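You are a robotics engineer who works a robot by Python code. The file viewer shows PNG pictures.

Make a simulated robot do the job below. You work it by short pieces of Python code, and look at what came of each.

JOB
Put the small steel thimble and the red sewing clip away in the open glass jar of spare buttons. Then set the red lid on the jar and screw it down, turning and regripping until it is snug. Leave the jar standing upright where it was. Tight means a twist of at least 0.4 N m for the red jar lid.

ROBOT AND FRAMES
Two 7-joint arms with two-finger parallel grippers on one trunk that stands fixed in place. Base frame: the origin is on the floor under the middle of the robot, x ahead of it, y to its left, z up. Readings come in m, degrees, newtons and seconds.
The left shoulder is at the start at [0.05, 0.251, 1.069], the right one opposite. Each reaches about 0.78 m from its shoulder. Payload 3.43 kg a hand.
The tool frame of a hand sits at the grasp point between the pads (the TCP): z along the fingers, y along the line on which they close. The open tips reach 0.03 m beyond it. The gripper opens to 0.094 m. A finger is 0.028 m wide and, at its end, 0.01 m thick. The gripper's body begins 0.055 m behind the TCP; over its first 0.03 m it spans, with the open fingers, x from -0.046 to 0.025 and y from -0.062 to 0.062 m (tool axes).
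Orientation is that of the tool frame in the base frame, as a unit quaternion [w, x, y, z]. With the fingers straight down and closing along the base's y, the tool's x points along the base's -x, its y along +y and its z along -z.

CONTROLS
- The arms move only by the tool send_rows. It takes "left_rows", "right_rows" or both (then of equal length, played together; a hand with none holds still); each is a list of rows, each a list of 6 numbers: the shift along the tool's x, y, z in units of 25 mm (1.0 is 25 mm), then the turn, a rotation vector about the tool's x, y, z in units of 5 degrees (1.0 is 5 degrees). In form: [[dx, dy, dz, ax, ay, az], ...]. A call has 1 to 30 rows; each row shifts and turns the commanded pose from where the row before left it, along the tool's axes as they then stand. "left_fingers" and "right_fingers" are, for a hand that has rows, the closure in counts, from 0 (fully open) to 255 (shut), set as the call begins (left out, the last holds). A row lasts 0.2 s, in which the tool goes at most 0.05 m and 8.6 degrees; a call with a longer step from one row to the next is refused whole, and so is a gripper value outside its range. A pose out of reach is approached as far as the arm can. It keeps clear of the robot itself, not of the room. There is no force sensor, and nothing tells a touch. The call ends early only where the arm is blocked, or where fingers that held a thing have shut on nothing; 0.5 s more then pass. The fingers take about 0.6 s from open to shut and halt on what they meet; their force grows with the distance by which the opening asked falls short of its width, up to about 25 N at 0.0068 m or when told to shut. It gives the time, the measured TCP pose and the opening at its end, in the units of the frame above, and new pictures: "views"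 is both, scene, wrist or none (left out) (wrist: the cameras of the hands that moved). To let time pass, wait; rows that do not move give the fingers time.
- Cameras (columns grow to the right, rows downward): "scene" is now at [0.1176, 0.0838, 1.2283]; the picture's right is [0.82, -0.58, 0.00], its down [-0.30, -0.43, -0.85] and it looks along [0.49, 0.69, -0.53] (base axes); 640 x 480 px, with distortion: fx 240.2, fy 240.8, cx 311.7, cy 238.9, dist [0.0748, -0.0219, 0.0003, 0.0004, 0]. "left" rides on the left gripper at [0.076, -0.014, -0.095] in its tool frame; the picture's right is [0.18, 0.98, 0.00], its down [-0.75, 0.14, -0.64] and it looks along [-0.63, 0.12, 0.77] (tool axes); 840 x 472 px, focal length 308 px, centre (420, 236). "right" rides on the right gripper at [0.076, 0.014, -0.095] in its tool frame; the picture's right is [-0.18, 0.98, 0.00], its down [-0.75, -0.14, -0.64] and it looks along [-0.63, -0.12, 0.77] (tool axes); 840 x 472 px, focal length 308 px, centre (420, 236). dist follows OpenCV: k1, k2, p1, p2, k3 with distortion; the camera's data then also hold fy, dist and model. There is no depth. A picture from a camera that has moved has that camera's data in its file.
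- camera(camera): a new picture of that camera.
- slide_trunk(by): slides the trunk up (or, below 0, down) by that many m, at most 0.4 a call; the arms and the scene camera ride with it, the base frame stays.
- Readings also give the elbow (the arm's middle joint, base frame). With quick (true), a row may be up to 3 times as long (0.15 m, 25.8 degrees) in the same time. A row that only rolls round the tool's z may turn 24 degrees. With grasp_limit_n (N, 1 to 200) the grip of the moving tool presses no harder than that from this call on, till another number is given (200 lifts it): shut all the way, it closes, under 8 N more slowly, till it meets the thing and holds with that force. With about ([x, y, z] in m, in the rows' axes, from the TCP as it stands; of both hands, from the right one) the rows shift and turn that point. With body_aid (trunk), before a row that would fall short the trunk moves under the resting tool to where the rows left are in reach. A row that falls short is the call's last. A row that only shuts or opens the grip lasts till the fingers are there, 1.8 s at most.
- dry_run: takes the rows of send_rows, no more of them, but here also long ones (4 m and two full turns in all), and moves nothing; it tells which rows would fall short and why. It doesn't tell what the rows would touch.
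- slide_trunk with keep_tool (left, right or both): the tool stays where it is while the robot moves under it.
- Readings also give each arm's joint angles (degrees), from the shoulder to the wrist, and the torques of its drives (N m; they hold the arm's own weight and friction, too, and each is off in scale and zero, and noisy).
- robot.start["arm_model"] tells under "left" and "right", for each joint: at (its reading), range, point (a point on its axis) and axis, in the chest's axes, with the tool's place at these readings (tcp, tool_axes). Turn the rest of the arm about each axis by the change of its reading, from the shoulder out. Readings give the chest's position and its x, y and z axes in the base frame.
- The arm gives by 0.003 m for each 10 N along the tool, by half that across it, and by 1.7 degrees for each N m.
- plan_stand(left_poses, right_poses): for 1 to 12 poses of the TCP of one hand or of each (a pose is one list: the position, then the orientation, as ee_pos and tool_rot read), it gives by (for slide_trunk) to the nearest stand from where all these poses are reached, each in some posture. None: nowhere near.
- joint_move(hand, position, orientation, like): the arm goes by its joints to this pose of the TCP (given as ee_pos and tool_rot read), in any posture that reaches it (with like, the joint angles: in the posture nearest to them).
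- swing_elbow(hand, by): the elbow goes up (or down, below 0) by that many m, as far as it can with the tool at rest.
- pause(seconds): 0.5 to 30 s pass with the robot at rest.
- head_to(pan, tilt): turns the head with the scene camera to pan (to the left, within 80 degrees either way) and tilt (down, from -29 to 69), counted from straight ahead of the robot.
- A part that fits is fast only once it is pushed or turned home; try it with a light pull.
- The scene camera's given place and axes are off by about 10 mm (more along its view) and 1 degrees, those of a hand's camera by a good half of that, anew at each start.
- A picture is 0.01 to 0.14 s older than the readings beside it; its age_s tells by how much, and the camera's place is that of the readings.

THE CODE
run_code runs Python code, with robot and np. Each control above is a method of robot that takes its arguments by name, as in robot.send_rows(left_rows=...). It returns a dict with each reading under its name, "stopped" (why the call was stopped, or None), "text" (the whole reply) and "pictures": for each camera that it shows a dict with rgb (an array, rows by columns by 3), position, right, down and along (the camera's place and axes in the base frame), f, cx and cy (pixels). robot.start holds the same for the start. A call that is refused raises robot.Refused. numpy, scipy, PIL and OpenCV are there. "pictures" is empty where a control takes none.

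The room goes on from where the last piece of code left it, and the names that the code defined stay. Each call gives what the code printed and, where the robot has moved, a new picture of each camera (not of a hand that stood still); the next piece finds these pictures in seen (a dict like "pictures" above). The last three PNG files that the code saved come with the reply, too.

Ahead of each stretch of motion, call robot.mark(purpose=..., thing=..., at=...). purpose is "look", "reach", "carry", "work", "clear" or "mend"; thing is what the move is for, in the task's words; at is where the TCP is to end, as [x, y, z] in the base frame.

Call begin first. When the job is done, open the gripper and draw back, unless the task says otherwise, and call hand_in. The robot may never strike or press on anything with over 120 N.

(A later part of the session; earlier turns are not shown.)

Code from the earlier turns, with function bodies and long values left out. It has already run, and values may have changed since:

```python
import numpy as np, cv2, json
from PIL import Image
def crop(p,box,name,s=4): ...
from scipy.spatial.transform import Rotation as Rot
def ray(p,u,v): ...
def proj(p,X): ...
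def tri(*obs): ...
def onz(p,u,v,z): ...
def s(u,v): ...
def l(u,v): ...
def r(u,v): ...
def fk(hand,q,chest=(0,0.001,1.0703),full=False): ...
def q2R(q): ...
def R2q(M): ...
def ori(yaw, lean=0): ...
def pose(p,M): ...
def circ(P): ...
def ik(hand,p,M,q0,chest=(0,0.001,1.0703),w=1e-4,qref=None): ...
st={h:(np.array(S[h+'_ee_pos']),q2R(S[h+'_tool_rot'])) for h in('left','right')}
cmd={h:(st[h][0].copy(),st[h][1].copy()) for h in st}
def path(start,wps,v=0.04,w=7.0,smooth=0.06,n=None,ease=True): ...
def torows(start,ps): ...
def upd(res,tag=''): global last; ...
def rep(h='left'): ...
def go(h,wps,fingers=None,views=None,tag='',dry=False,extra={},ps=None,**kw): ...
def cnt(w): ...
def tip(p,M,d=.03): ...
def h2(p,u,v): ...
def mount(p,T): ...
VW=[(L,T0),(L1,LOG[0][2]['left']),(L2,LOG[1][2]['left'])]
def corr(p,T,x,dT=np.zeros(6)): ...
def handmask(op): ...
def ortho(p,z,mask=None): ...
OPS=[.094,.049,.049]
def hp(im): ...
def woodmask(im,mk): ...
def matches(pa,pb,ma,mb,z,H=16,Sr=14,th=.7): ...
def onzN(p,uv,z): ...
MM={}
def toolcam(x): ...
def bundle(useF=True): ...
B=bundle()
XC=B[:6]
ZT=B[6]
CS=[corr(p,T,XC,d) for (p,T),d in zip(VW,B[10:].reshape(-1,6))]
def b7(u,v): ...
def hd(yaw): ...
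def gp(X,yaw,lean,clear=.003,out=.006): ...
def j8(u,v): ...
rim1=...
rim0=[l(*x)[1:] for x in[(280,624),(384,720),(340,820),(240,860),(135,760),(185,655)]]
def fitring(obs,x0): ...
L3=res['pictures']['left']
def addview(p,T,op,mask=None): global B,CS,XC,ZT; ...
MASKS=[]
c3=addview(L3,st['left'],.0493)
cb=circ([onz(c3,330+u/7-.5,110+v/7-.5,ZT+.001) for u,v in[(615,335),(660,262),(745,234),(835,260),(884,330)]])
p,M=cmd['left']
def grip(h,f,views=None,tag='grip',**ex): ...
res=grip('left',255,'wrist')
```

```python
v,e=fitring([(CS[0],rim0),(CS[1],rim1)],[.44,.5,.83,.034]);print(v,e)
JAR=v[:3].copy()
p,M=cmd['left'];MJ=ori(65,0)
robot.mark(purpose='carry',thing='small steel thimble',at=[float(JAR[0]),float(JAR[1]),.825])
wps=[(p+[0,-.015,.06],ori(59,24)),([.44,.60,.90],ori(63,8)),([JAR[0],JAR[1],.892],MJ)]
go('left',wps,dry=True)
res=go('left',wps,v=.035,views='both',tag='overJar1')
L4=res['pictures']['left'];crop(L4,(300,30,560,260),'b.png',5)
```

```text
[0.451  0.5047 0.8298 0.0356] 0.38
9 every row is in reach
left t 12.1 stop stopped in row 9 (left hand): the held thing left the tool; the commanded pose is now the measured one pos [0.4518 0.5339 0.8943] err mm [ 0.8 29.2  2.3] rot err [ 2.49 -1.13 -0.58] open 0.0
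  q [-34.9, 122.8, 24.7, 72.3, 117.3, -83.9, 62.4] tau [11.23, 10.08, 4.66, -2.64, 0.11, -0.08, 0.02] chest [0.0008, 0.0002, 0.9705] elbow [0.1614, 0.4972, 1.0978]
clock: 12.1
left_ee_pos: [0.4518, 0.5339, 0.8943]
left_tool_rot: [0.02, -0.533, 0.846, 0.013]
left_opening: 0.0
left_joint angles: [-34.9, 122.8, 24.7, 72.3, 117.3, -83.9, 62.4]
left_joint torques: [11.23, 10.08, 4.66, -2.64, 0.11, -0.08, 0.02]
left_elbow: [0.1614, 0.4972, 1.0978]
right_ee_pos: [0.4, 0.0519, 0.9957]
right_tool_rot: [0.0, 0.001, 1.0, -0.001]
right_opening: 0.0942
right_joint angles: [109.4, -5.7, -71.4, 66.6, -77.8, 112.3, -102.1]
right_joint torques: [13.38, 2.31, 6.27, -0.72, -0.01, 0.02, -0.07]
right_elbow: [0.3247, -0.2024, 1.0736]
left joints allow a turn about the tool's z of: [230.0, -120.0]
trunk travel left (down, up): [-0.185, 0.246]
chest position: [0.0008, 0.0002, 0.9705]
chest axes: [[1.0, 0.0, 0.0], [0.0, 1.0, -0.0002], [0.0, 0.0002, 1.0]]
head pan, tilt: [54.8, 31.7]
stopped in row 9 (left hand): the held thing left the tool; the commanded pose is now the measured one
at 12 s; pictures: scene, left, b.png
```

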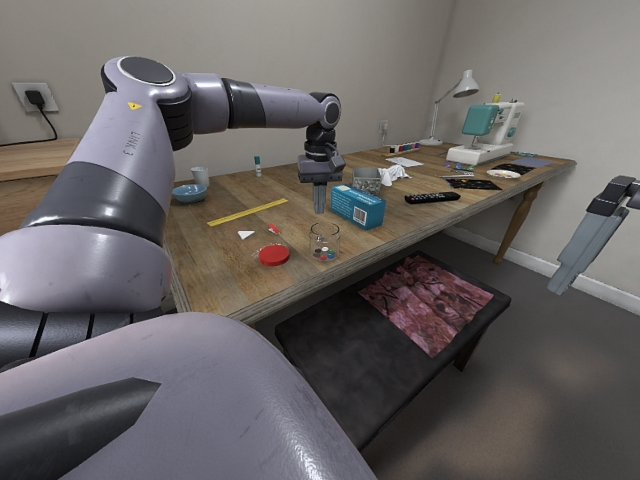

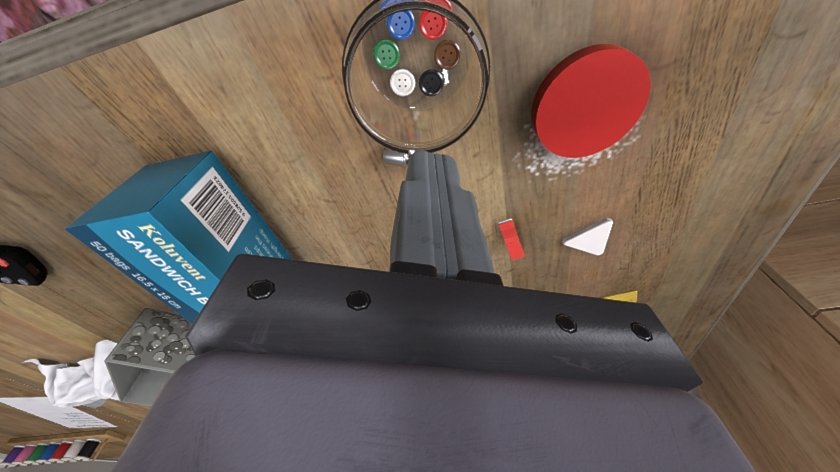

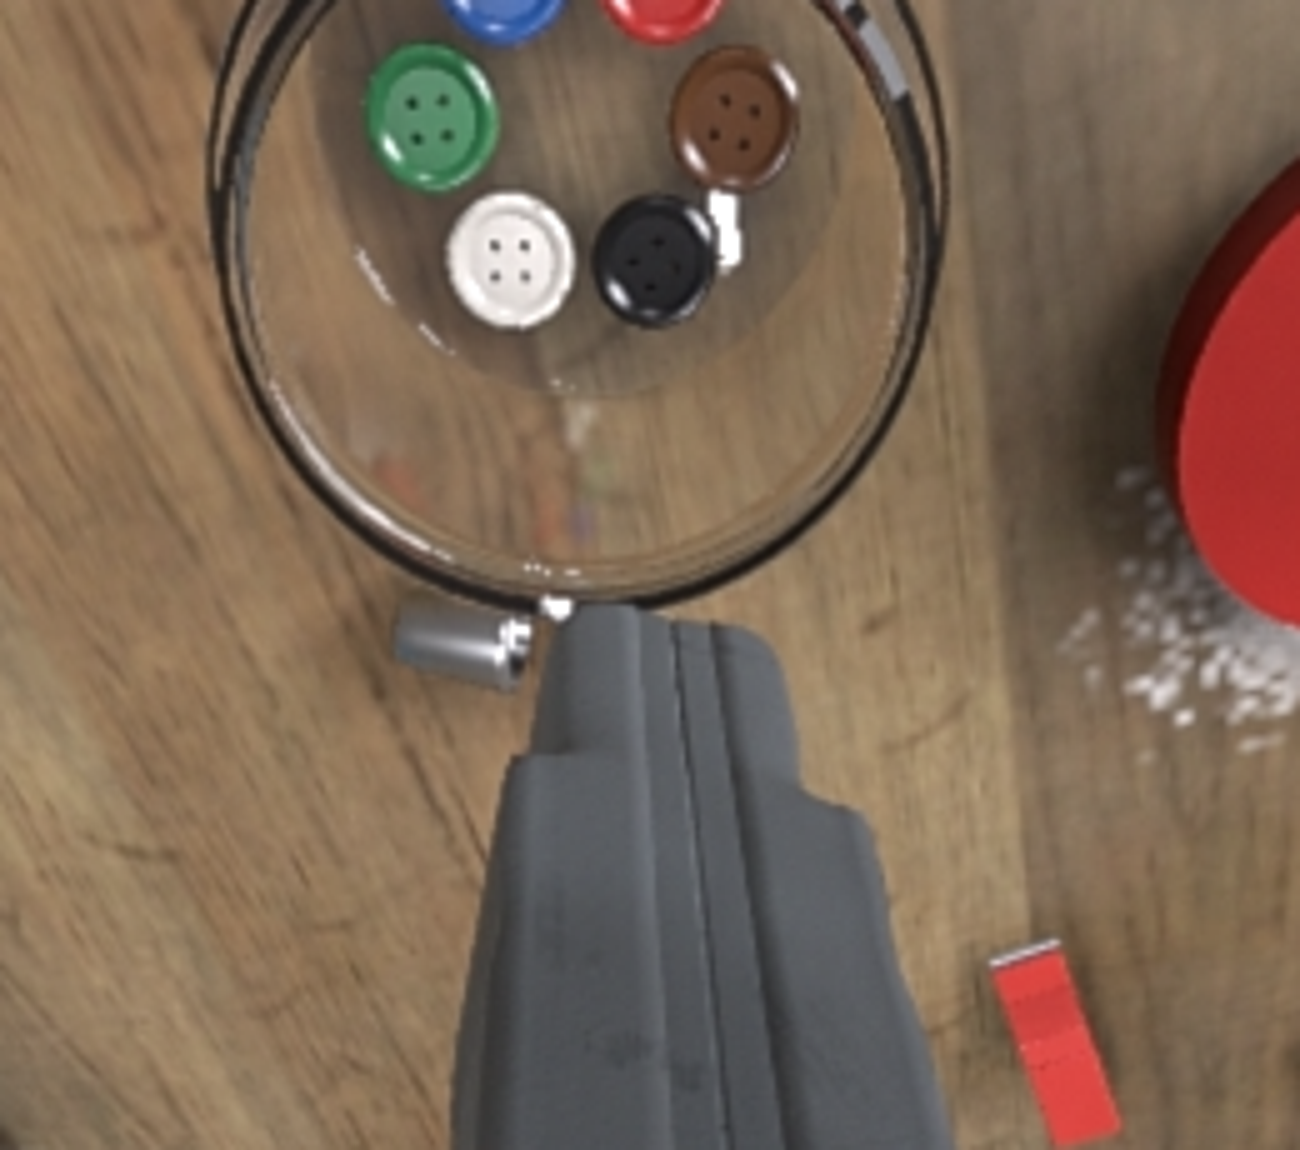

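```python
import time
cmd['left']=(st['left'][0].copy(),st['left'][1].copy())
ims=[]
for i in range(3):
    time.sleep(.7);rr=robot.camera(camera='left');print(rr.get('clock'),rr.get('left_ee_pos'));ims.append(rr['pictures']['left'])
L4=ims[-1]
Image.fromarray(np.hstack([cv2.resize(x['rgb'][110:210,345:445],None,fx=6,fy=6,interpolation=cv2.INTER_CUBIC) for x in ims])).save('a.png')
SC3=robot.camera(camera='scene')['pictures']['scene'];crop(SC3,(230,170,400,280),'b.png',7)
```

```text
None None
None None
None None
at 12 s; pictures: a.png, b.png
```

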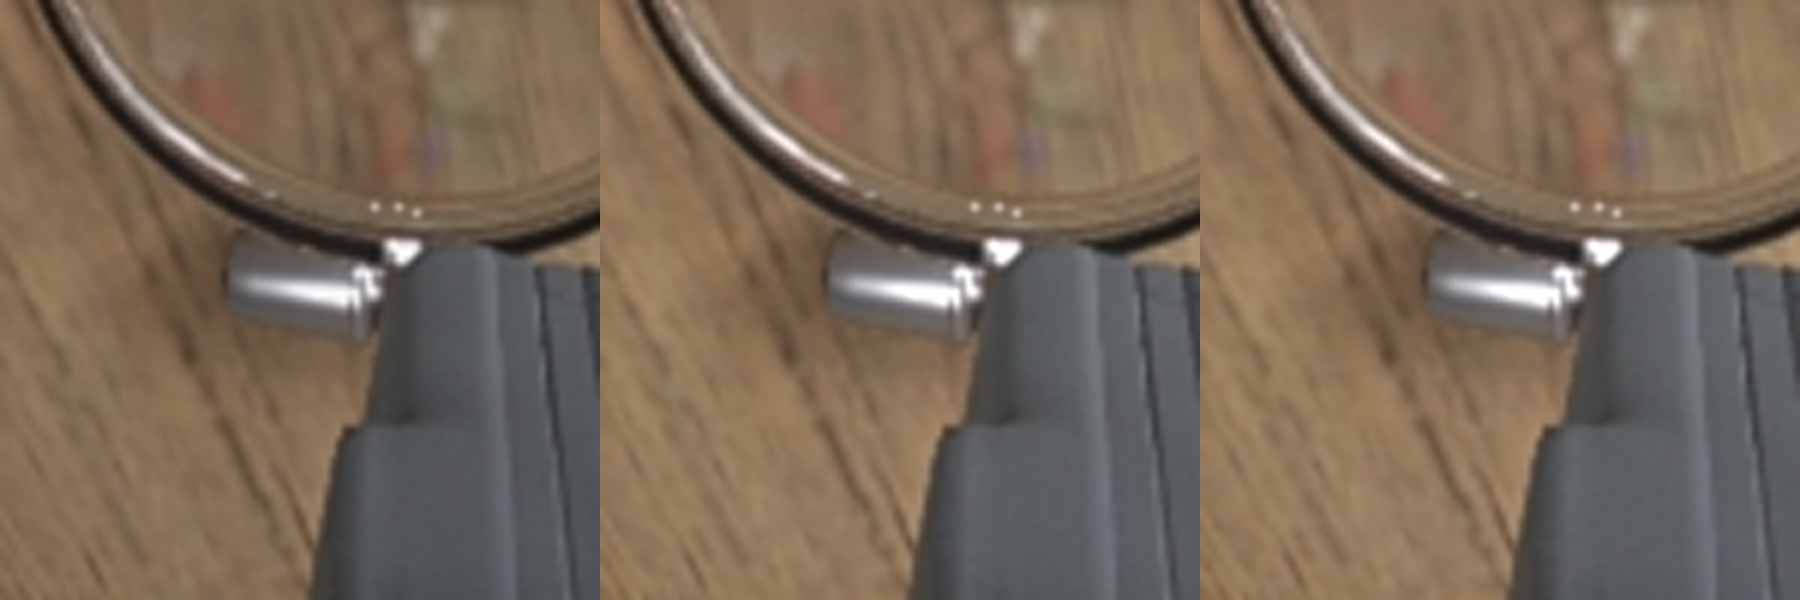

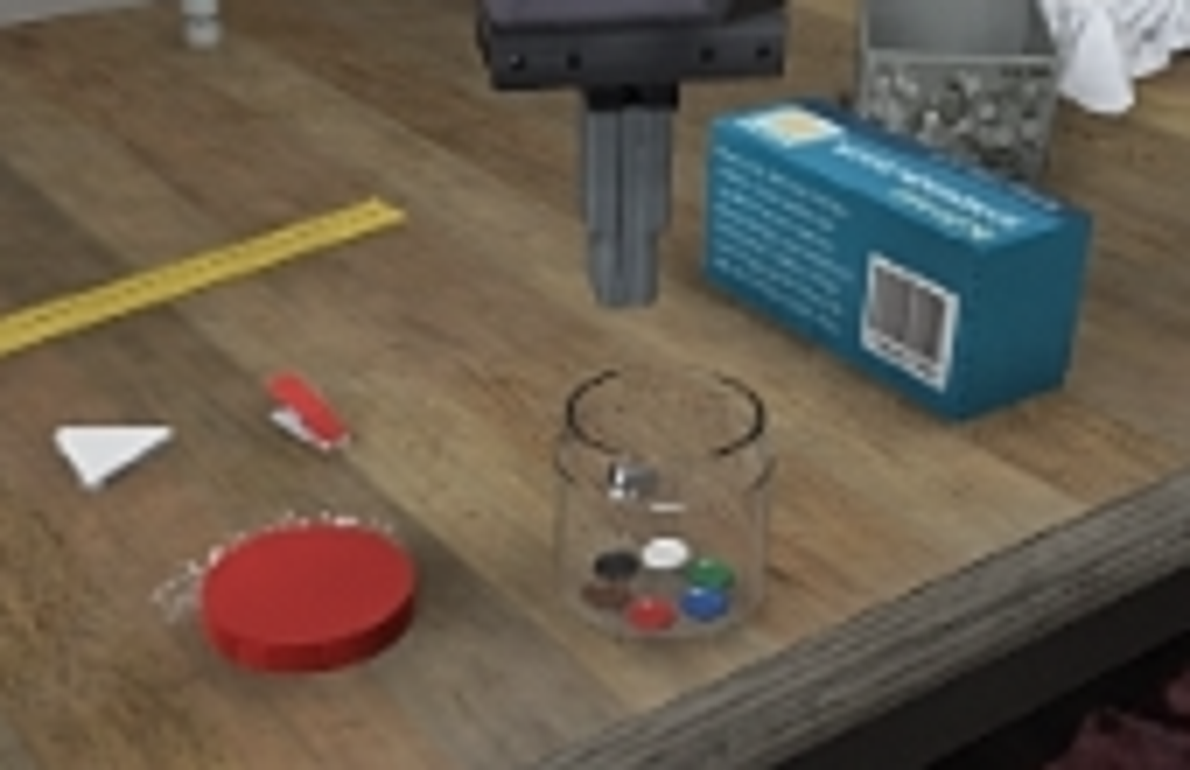

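```python
ms=[mount(p,T) for p,T in VW];MP=np.mean([m[0] for m in ms],0);MR=Rot.from_matrix([m[1] for m in ms]).mean().as_matrix()
def Tfrom(p):
    C=np.stack([p['right'],p['down'],p['along']],1);Rt=Rot.from_matrix(C@MR.T).as_matrix();return (p['position']-Rt@MP,Rt)
T4=Tfrom(L4);print(T4[0],st['left'][0],np.degrees(Rot.from_matrix(T4[1]@st['left'][1].T).as_rotvec()))
m4=handmask(0);cv2.circle(m4,(416,70),95,0,-1)
c4=addview(L4,T4,0,m4)
def t6(u,v):return (c4,345+u/6-.5,110+v/6-.5)
a=onz(*t6(226,272),ZT+.007);b=onz(*t6(368,292),ZT+.009);print('thimble',a,b,(a+b)/2,np.degrees(np.arctan2(*(a-b)[[1,0]])),np.linalg.norm(a-b))
crop(L4,(330,0,510,180),'a.png',7)
crop(L4,(480,30,670,270),'b.png',5)
```

```text
[0.4512 0.5336 0.8923] [0.4518 0.5339 0.8943] [-0.0715 -0.026  -0.0815]
0 4 84; 1 4 92; 2 4 15; 3 4 0; cost 105.73805802522682 1931
[-0.0031 -0.0051 -0.008  -0.0099 -0.0064 -0.0057  0.7515  0.0137  0.0303  0.0016]
[0.0005 0.0002 0.0009 0.0009 0.0009 0.0017 0.0009 0.0002 0.0007 0.0003]
[[-0.0003 -0.0001 -0.0004  0.0021 -0.0018 -0.0008]
 [-0.0002 -0.0003 -0.0006 -0.0017 -0.0016 -0.0012]
 [ 0.0003  0.0003 -0.0003 -0.0019  0.0013  0.0016]
 [-0.0004  0.0002  0.     -0.0001  0.0006 -0.0001]
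 [ 0.0006 -0.0001  0.0013  0.0001 -0.0005  0.0003]]
thimble [0.4977 0.5677 0.7585] [0.4791 0.5746 0.7605] [0.4884 0.5711 0.7595] -20.34352351761814 0.019976098809897452
at 12 s; pictures: a.png, b.png
```

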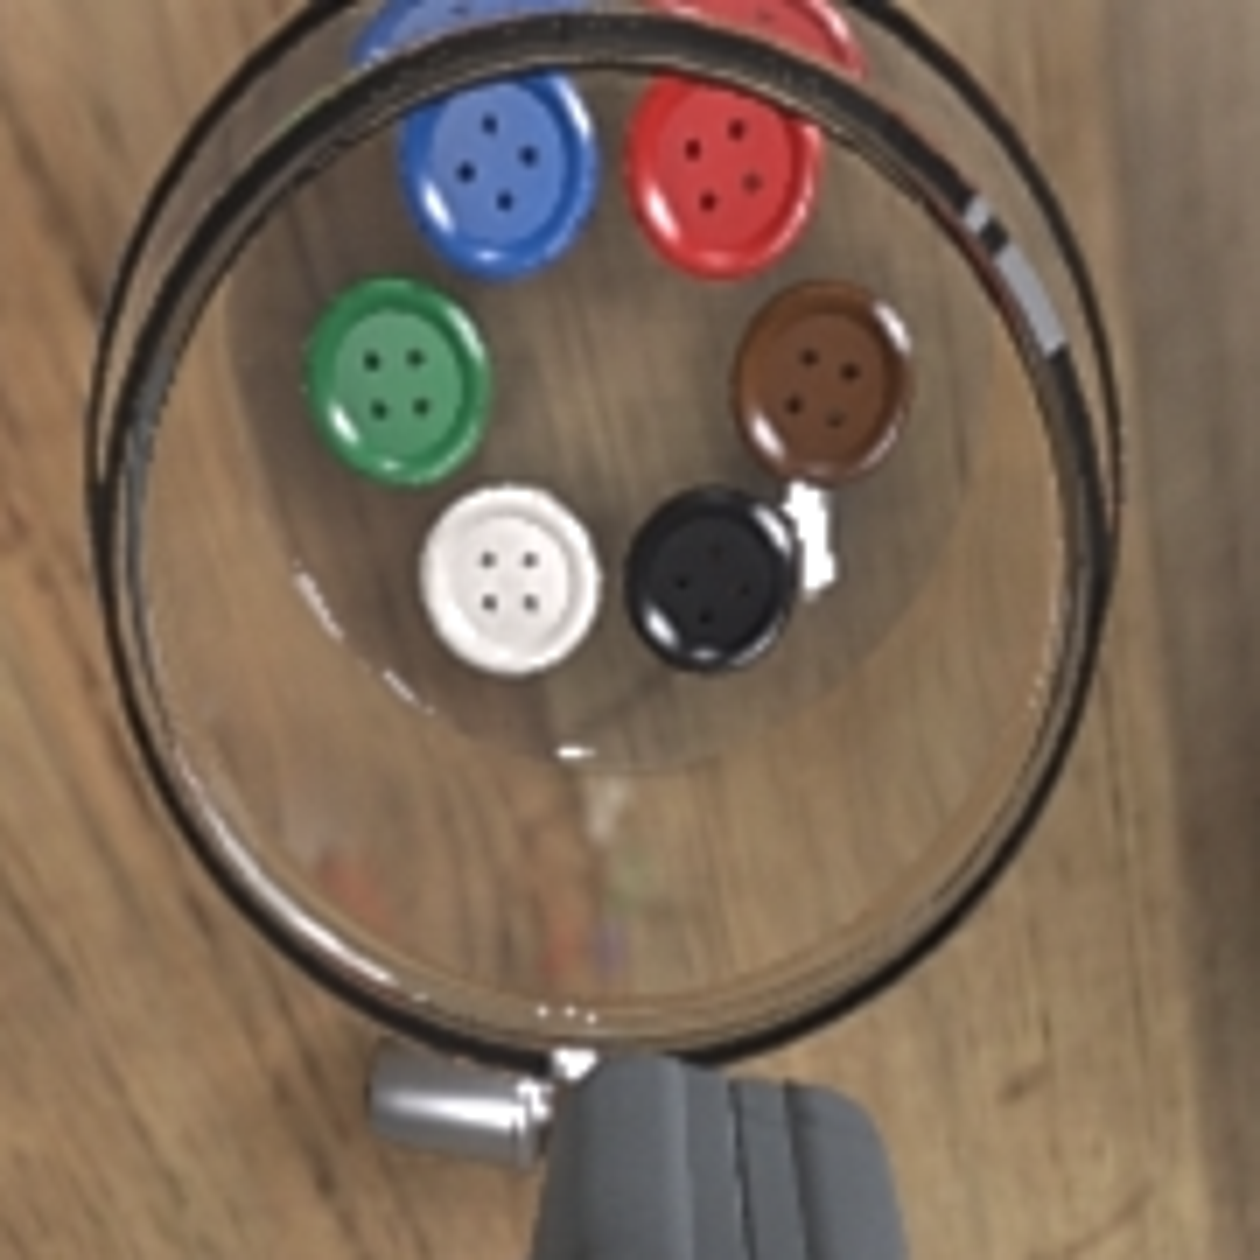

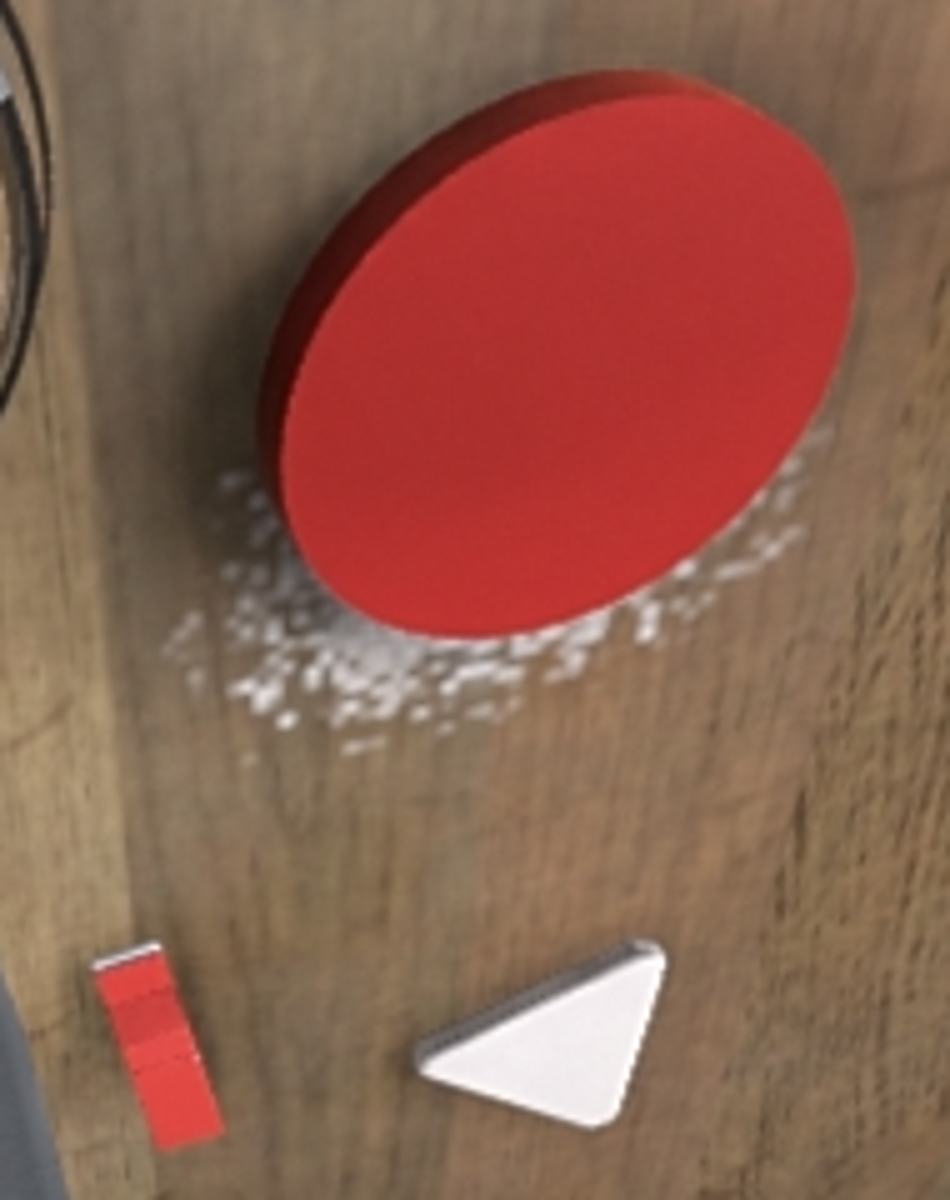

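```python
TH2=(a+b)/2;TH2[2]=ZT
M=ori(69.5,0);g=(TH2+[0,0,.03+.005],M)
robot.mark(purpose='mend',thing='small steel thimble',at=[float(x) for x in g[0]])
wps=[(np.r_[TH2[:2],.868],M),g]
go('left',wps,dry=True,v=.022)
res=go('left',wps,v=.022,fingers=cnt(.042),views='both',tag='atThimble2')
L5=res['pictures']['left'];crop(L5,(330,110,530,250),'b.png',7)
```

```text
8 every row is in reach
left t 14.5 stop None pos [0.4892 0.5704 0.786 ] err mm [ 0.8 -0.7 -0.5] rot err [ 0.2  -0.28 -0.02] open 0.0417
  q [-61.3, 126.7, 30.2, 53.0, 126.2, -73.7, 54.8] tau [13.49, 6.19, 3.21, -3.46, 0.04, -0.16, 0.01] chest [0.0008, 0.0001, 0.9705] elbow [0.2191, 0.4832, 1.042]
at 15 s; pictures: scene, left, b.png
```

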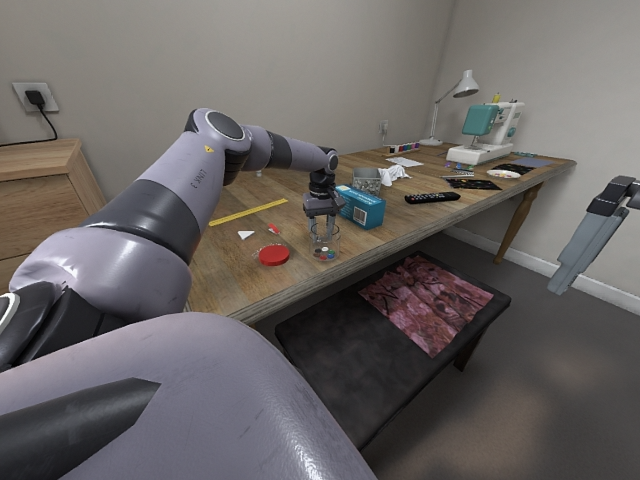

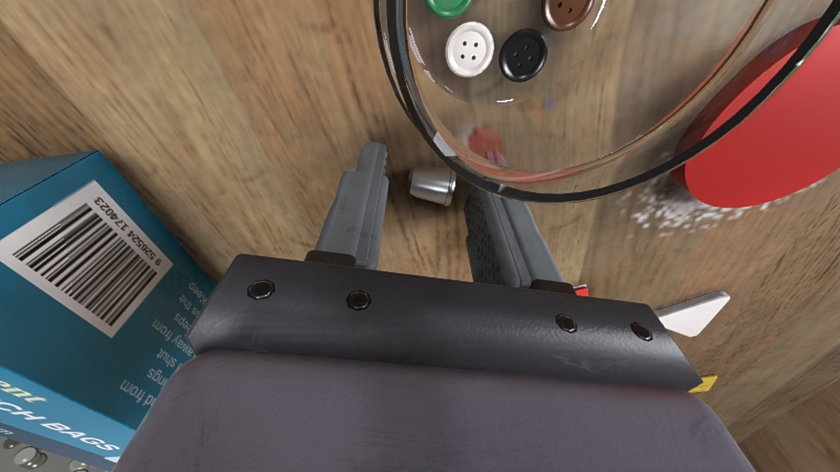

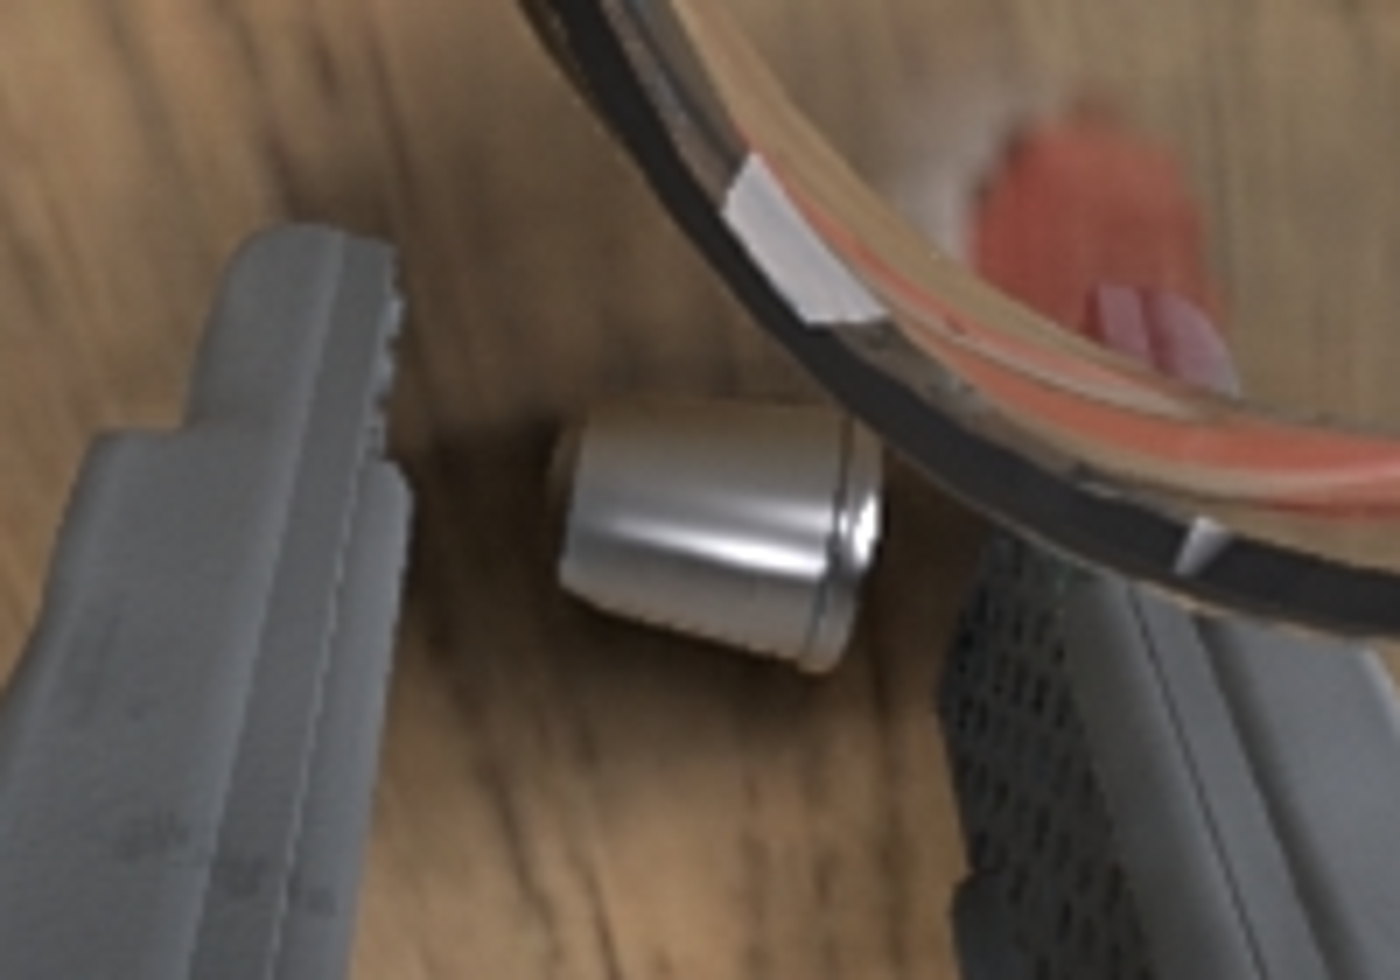

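```python
m5=handmask(.0417);cv2.ellipse(m5,(620,-30),(275,255),0,0,360,0,-1)
c5=addview(L5,st['left'],.0417,m5)
p,M=st['left']
a=onz(c5,330+550/7-.5,110+495/7-.5,ZT+.007);b=onz(c5,330+872/7-.5,110+540/7-.5,ZT+.009)
print(a,b,M.T@(a-p),M.T@(b-p),'tip clear',p[2]-.03-ZT)
rim4=[(330+u/7-.5,v/7-.5) for u,v in[(610,12),(330,100),(150,330),(92,560),(180,820),(400,1030),(800,1042),(1010,862),(1114,570),(1050,300),(850,75)]]
rim5=[(384,30),(398,95),(432,151),(466,181),(500,194),(560,203),(620,192),(680,165),(740,124),(790,76)]
print(fitring([(CS[0],rim0),(CS[1],rim1),(CS[4],rim4)],[.44,.5,.83,.034]))
print(fitring([(CS[0],rim0),(CS[1],rim1),(CS[4],rim4),(CS[5],rim5)],[.44,.5,.83,.034]))
print('white',tri((CS[4],330+510/7-.5,580/7-.5),(CS[5],469,49),(CS[1],*j8(667,587))))
```

```text
0 5 30; 1 5 55; 2 5 26; 3 5 0; 4 5 53; cost 126.55611998294697 2265
[-0.0035 -0.005  -0.0072 -0.0104 -0.0064 -0.0067  0.7506  0.0136  0.0304  0.0014]
[0.0004 0.0002 0.0008 0.0008 0.0008 0.0016 0.0008 0.0002 0.0007 0.0002]
[[-0.0002 -0.0001 -0.0003  0.0021 -0.0023 -0.0004]
 [-0.0001 -0.0004 -0.0005 -0.0017 -0.002  -0.0008]
 [ 0.0004  0.0003 -0.0005 -0.0017  0.0009  0.0018]
 [-0.0003  0.0002 -0.0002  0.      0.0004  0.0001]
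 [ 0.0012  0.      0.0013  0.0002 -0.0013  0.0006]
 [-0.0009 -0.0001  0.0002 -0.0014  0.0015 -0.0016]]
[0.4985 0.5683 0.7576] [0.4771 0.5744 0.7596] [-0.0011 -0.0094  0.0284] [0.0006 0.0128 0.0264] tip clear 0.005397885907432176
(array([0.4508, 0.5041, 0.829 , 0.0356]), np.float64(0.53))
(array([0.4514, 0.5043, 0.8285, 0.0361]), np.float64(0.97))
white (array([0.4658, 0.5188, 0.7566]), [np.float64(0.0001), np.float64(0.0002), np.float64(0.0002)])
at 15 s; pictures: none, as the robot has not moved
```

```python
p,M=cmd['left']
res=go('left',[(p+M@[0,.0015,0]+[0,0,-.0035],M)],n=1,tag='low')
res=grip('left',255,'wrist',grasp_limit_n=10)
crop(res['pictures']['left'],(330,110,530,250),'b.png',5)
```

```text
left t 15.0 stop None pos [0.4873 0.5712 0.7821] err mm [ 0.3 -0.5 -0.9] rot err [ 0.2  -0.28 -0.02] open 0.0417
  q [-61.5, 126.5, 30.1, 53.1, 126.1, -73.3, 54.7] tau [13.28, 6.25, 3.16, -2.97, 0.05, -0.09, 0.0] chest [0.0008, 0.0001, 0.9705] elbow [0.2194, 0.4845, 1.0425]
left t 16.8 stop None pos [0.4884 0.5727 0.7827] err mm [ 1.4  1.  -0.3] rot err [-0.29  0.22 -0.12] open 0.0213
  q [-61.9, 126.6, 30.4, 52.5, 126.5, -73.9, 54.3] tau [12.96, 7.33, 3.34, -2.96, 0.15, -0.09, 0.04] chest [0.0007, 0.0001, 0.9706] elbow [0.2228, 0.4834, 1.0435]
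at 17 s; pictures: scene, left, b.png
```

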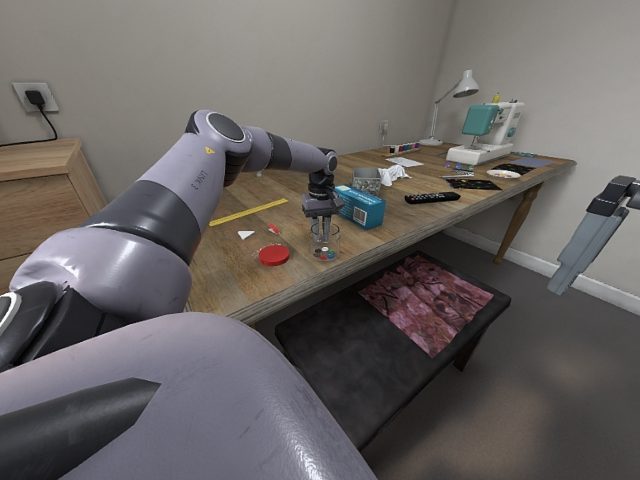

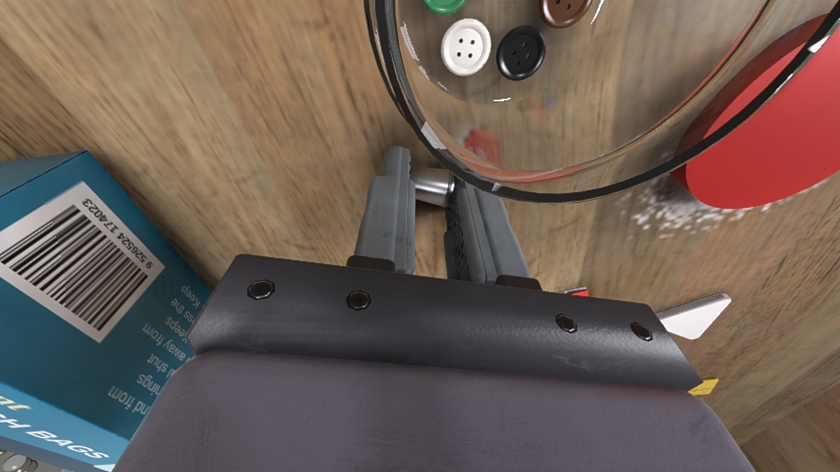

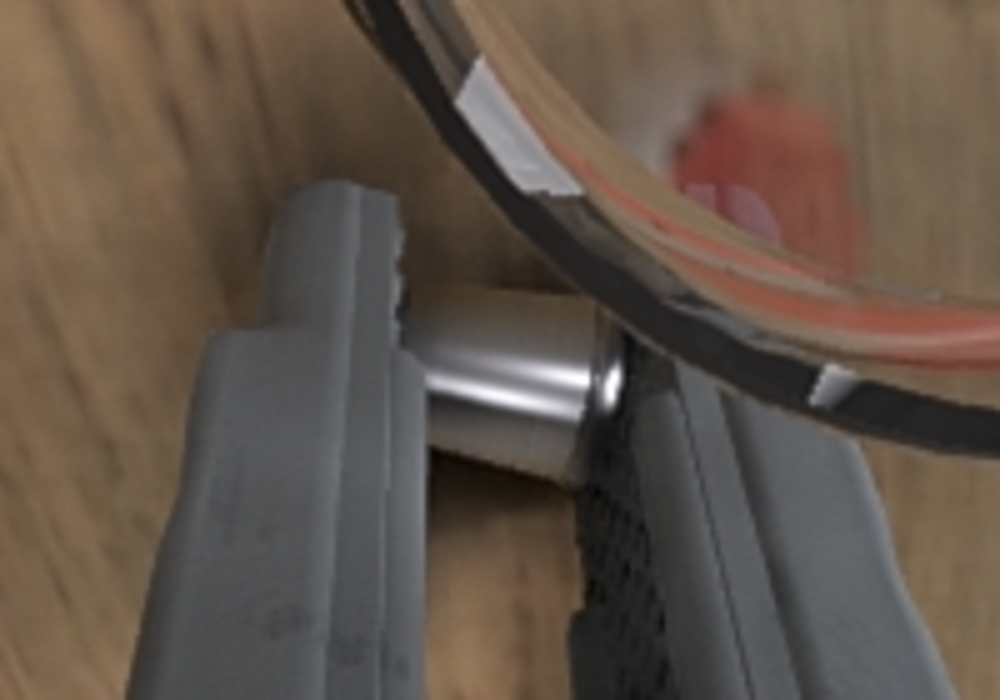

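```python
tc=toolcam(XC)
def shifted(op,sg):
    c=dict(tc);c['position']=tc['position']-[0,sg*op/2,0];return c
print('step outer',tri((shifted(.0942,-1),268.9,158.5),(shifted(0,-1),402.1,180.9),(shifted(.0493,-1),333.3,170.2)))
print('tip outer',tri((shifted(.0942,-1),260+205/5-.5,110+122/5-.5),(shifted(0,-1),300+560/5-.5,30+622/5-.5)))
JAR=np.array([.4510,.5042,.829])
p,M=cmd['left']
robot.mark(purpose='carry',thing='small steel thimble',at=[float(JAR[0]),float(JAR[1]),.835])
MJ=ori(75,0)
wps=[(np.r_[p[:2],.875],M),(np.r_[(p[:2]+JAR[:2])/2,.885],ori(72,0)),(np.r_[JAR[:2],.875],MJ)]
res=go('left',wps,v=.022,smooth=.05,views='both',tag='overJar1b')
L6=res['pictures']['left'];crop(L6,(300,30,560,260),'b.png',5)
```

```text
step outer (array([ 0.0154, -0.014 , -0.0021]), [np.float64(0.0002), np.float64(0.0001), np.float64(0.0003)])
tip outer (array([ 0.0144, -0.0105,  0.0241]), [np.float64(0.0001), np.float64(0.0001)])
left t 19.0 stop None pos [0.4508 0.5063 0.873 ] err mm [-0.2  2.1 -2. ] rot err [ 0.    0.   -0.02] open 0.0213
  q [-36.0, 122.6, 24.9, 77.1, 118.9, -81.7, 76.9] tau [11.97, 9.53, 4.32, -3.01, 0.1, -0.27, 0.0] chest [0.0008, 0.0001, 0.9705] elbow [0.1621, 0.4986, 1.0967]
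at 19 s; pictures: scene, left, b.png
```

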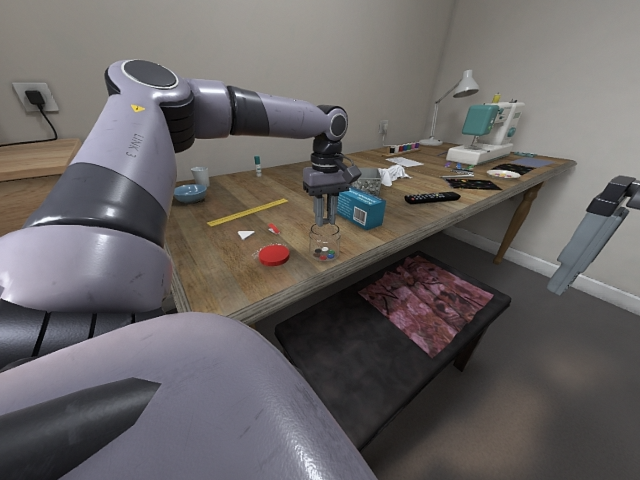

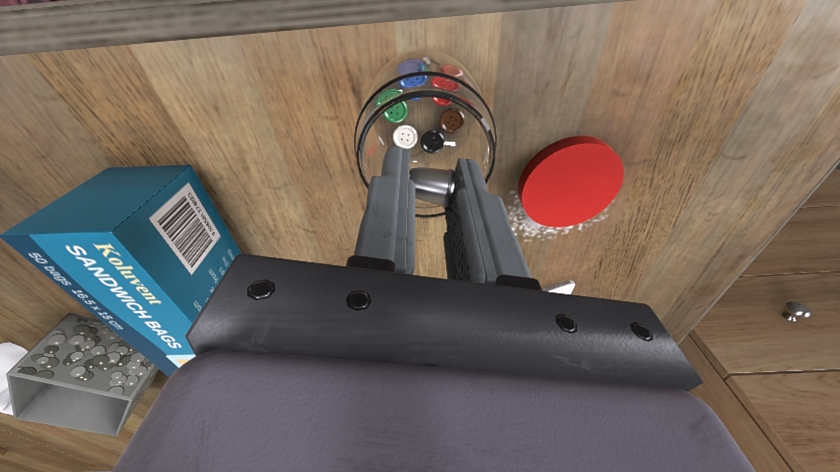

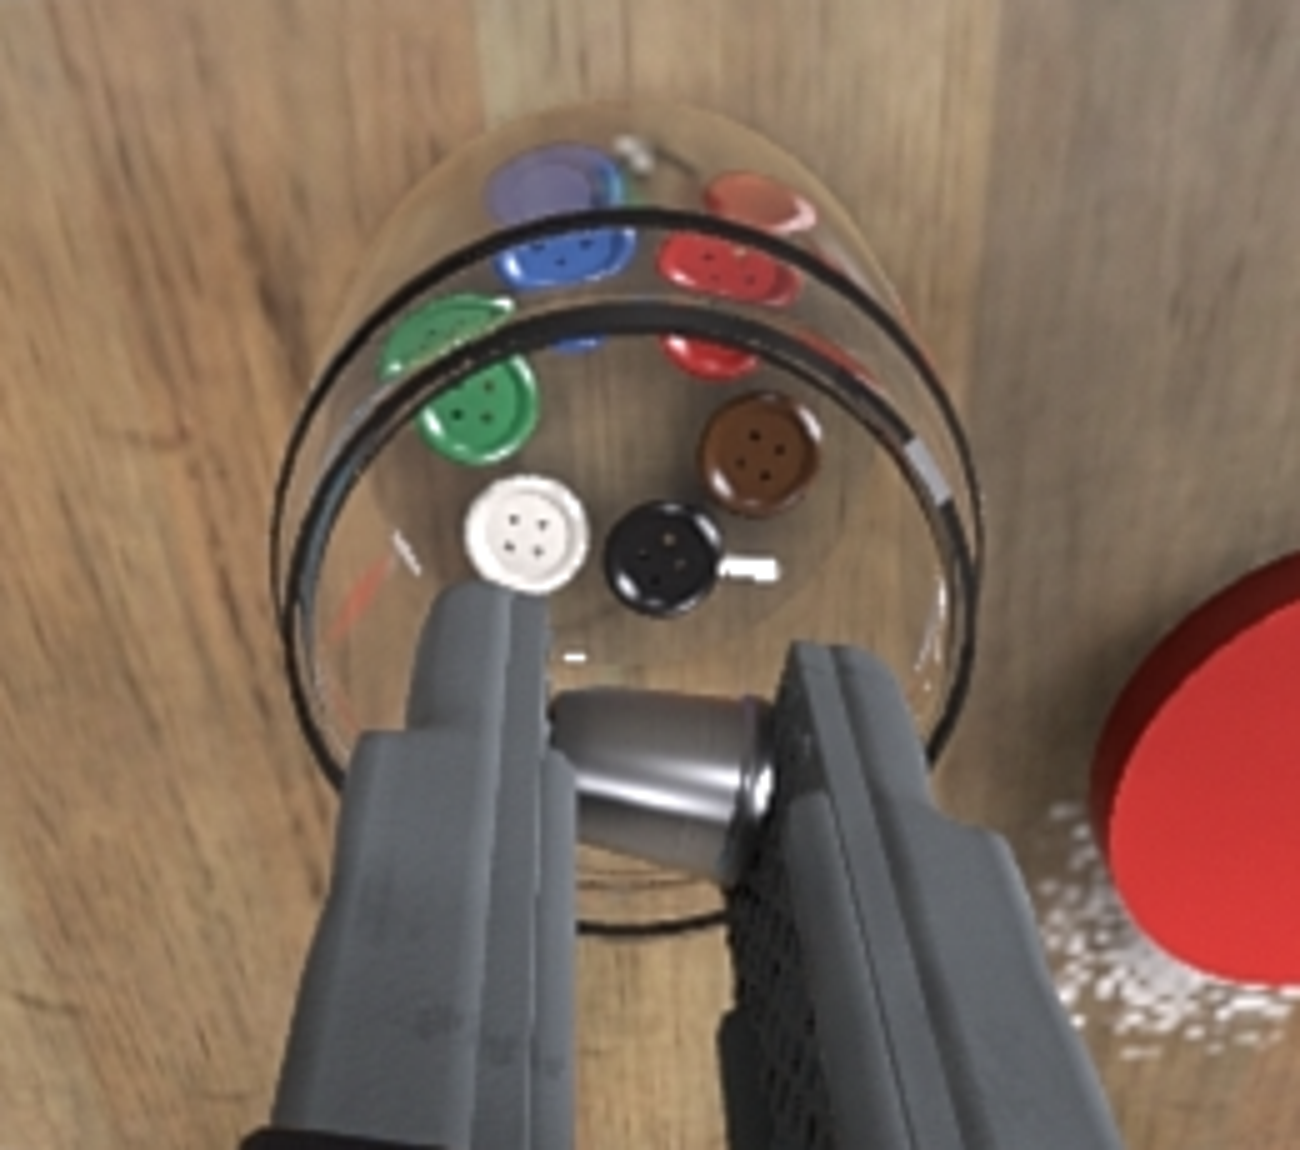

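```python
T6=st['left'];c6=corr(L6,T6,XC)
rim6=[(300+u/5-.5,30+v/5-.5) for u,v in[(630,300),(420,378),(305,535),(281,650),(315,765),(640,938),(948,755),(979,620),(925,450),(800,345)]]
cc=circ(onzN(c6,np.array(rim6),.829));print(cc,T6[0])
assert np.linalg.norm(cc[0]-T6[0][:2])<.005
p,M=cmd['left'];d=np.r_[(cc[0]-T6[0][:2])*.6,0]
res=go('left',[(np.r_[(p+d)[:2],.835],M)],v=.015,views='wrist',tag='inJar1')
crop(res['pictures']['left'],(300,30,560,260),'a.png',4)
if not res['stopped']:
    robot.mark(purpose='clear',thing='small steel thimble',at=[float(x) for x in cmd['left'][0]])
    res=grip('left',cnt(.0285),'wrist')
    crop(res['pictures']['left'],(300,30,560,260),'b.png',4)
```

```text
(array([0.4504, 0.5044]), np.float64(0.071), np.float64(0.0004)) [0.4508 0.5063 0.873 ]
left t 20.2 stop None pos [0.4519 0.504  0.8345] err mm [ 1.1  0.9 -0.5] rot err [-0.16  0.02 -0.02] open 0.0213
  q [-40.0, 121.5, 24.3, 79.4, 117.8, -76.2, 78.1] tau [12.1, 9.23, 4.39, -2.35, 0.0, -0.16, 0.0] chest [0.0008, 0.0001, 0.9705] elbow [0.1681, 0.5005, 1.0832]
left t 21.3 stop None pos [0.4511 0.5022 0.8357] err mm [ 0.3 -0.9  0.7] rot err [-0.16  0.02 -0.02] open 0.0323
  q [-40.0, 121.6, 24.3, 79.3, 117.9, -76.3, 78.1] tau [11.53, 9.27, 4.39, -2.55, 0.04, -0.11, 0.04] chest [0.0008, 0.0001, 0.9705] elbow [0.1681, 0.4999, 1.0827]
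at 21 s; pictures: scene, left, a.png, b.png
```

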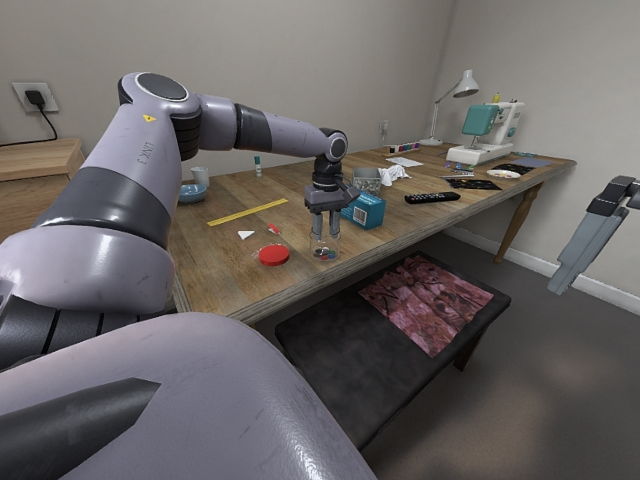

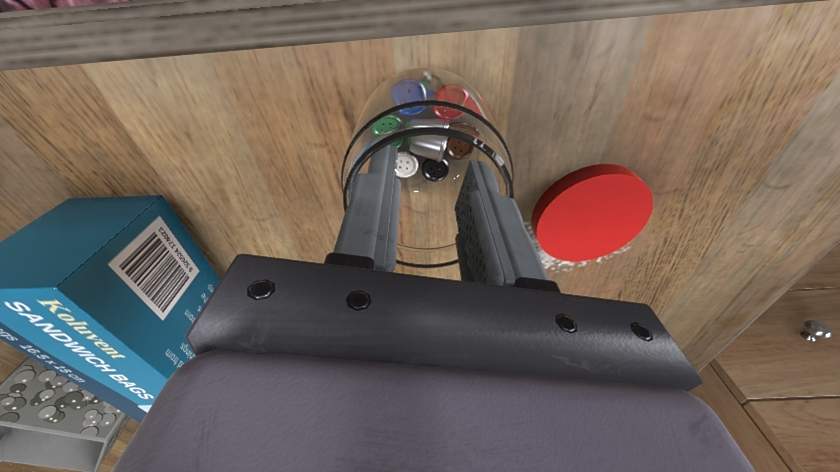

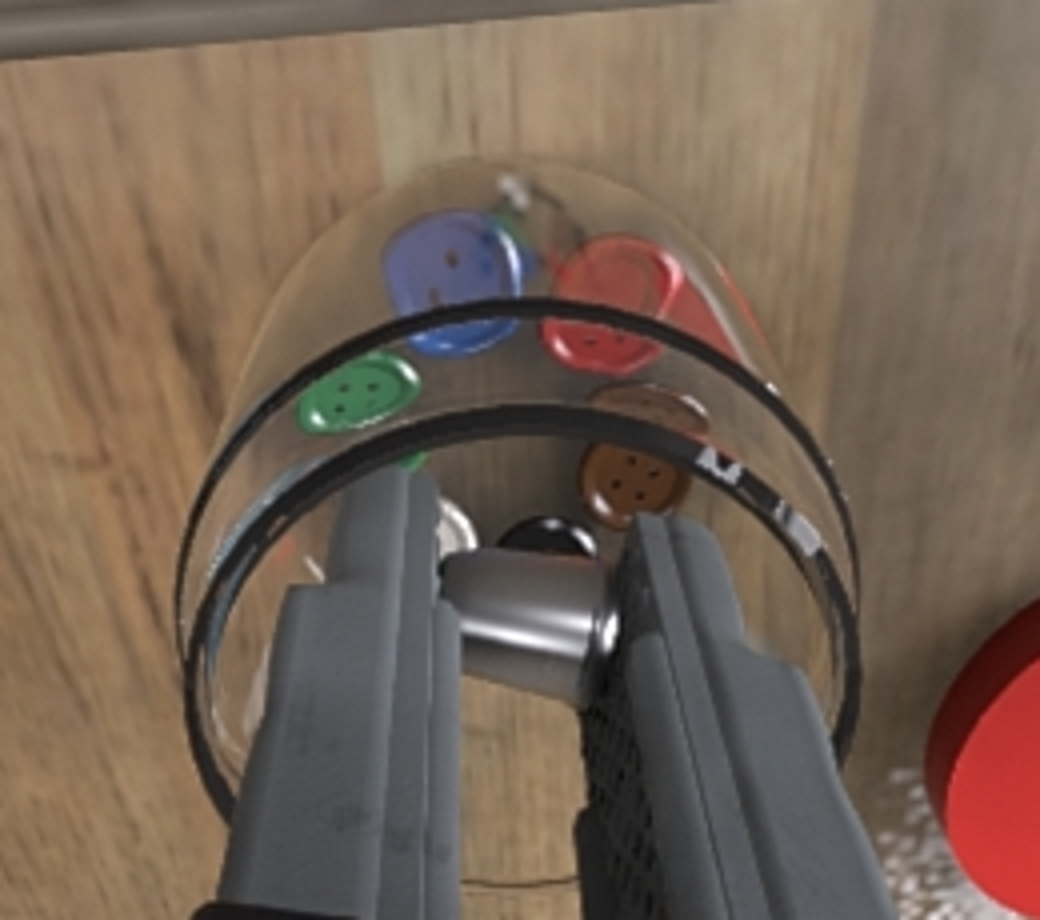

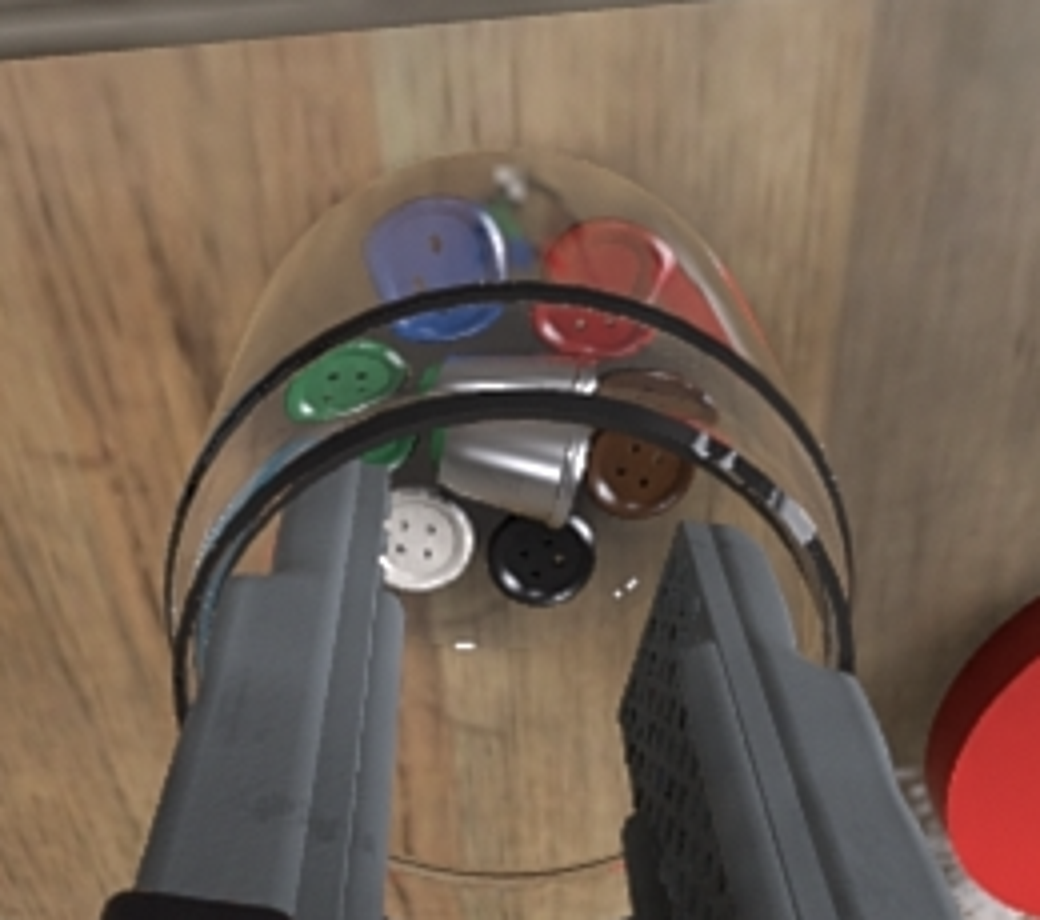

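```python
time.sleep(.6)
L7=robot.camera(camera='left')['pictures']['left'];crop(L7,(300,30,560,290),'a.png',4)
T7=Tfrom(L7);print(T7[0])
c0,c1,c2,c3,c4=CS[:5]
def k5(u,v):return (c4,480+u/5-.5,30+v/5-.5)
def k14(u,v):return (c1,470+u/14-.5,100+v/14-.5)
print('front L',tri(k5(160,943),k14(265,166)),onz(*k5(160,943),ZT+.002),'front R',onz(*k5(93,965),ZT+.002))
print('tail',tri(k5(224,1133),h2(c2,895,139),(c3,509,52)),tri(k5(161,1153),h2(c2,854,159),(c3,462,73.5)))
lid4=[k5(*x)[1:] for x in[(680,94),(810,150),(857,280),(790,455),(640,590),(470,639),(330,590),(281,460),(350,270),(500,140)]]
lid0=[l(u,v)[1:] for u,v in[(615,134),(725,250),(680,380),(530,458),(433,345),(480,205)]]
print('lid top',fitring([(c0,lid0),(c4,lid4)],[.33,.56,.77,.038]))
print('lid bottom',circ([onz(*k5(*x),ZT) for x in[(630,69),(500,100),(370,190),(285,320),(257,430)]]))
for z in(.762,.764,.766,.768):print(z,circ(onzN(c4,np.array(lid4),z)))
```

```text
[0.4525 0.5023 0.8333]
front L (array([0.3964, 0.6706, 0.7518]), [np.float64(0.0001), np.float64(0.0001)]) [0.3966 0.67   0.7526] front R [0.4102 0.6725 0.7526]
tail (array([0.3891, 0.7108, 0.7694]), [np.float64(0.0002), np.float64(0.0001), np.float64(0.0001)]) (array([0.4021, 0.7135, 0.7694]), [np.float64(0.0005), np.float64(0.0005), np.float64(0.0002)])
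lid top (array([0.3364, 0.5694, 0.7633, 0.0392]), np.float64(0.27))
lid bottom (array([0.3357, 0.5701]), np.float64(0.0799), np.float64(0.0002))
0.762 (array([0.3358, 0.57  ]), np.float64(0.0788), np.float64(0.0002))
0.764 (array([0.3367, 0.569 ]), np.float64(0.0781), np.float64(0.0002))
0.766 (array([0.3376, 0.568 ]), np.float64(0.0774), np.float64(0.0002))
0.768 (array([0.3385, 0.567 ]), np.float64(0.0767), np.float64(0.0002))
at 21 s; pictures: a.png
```

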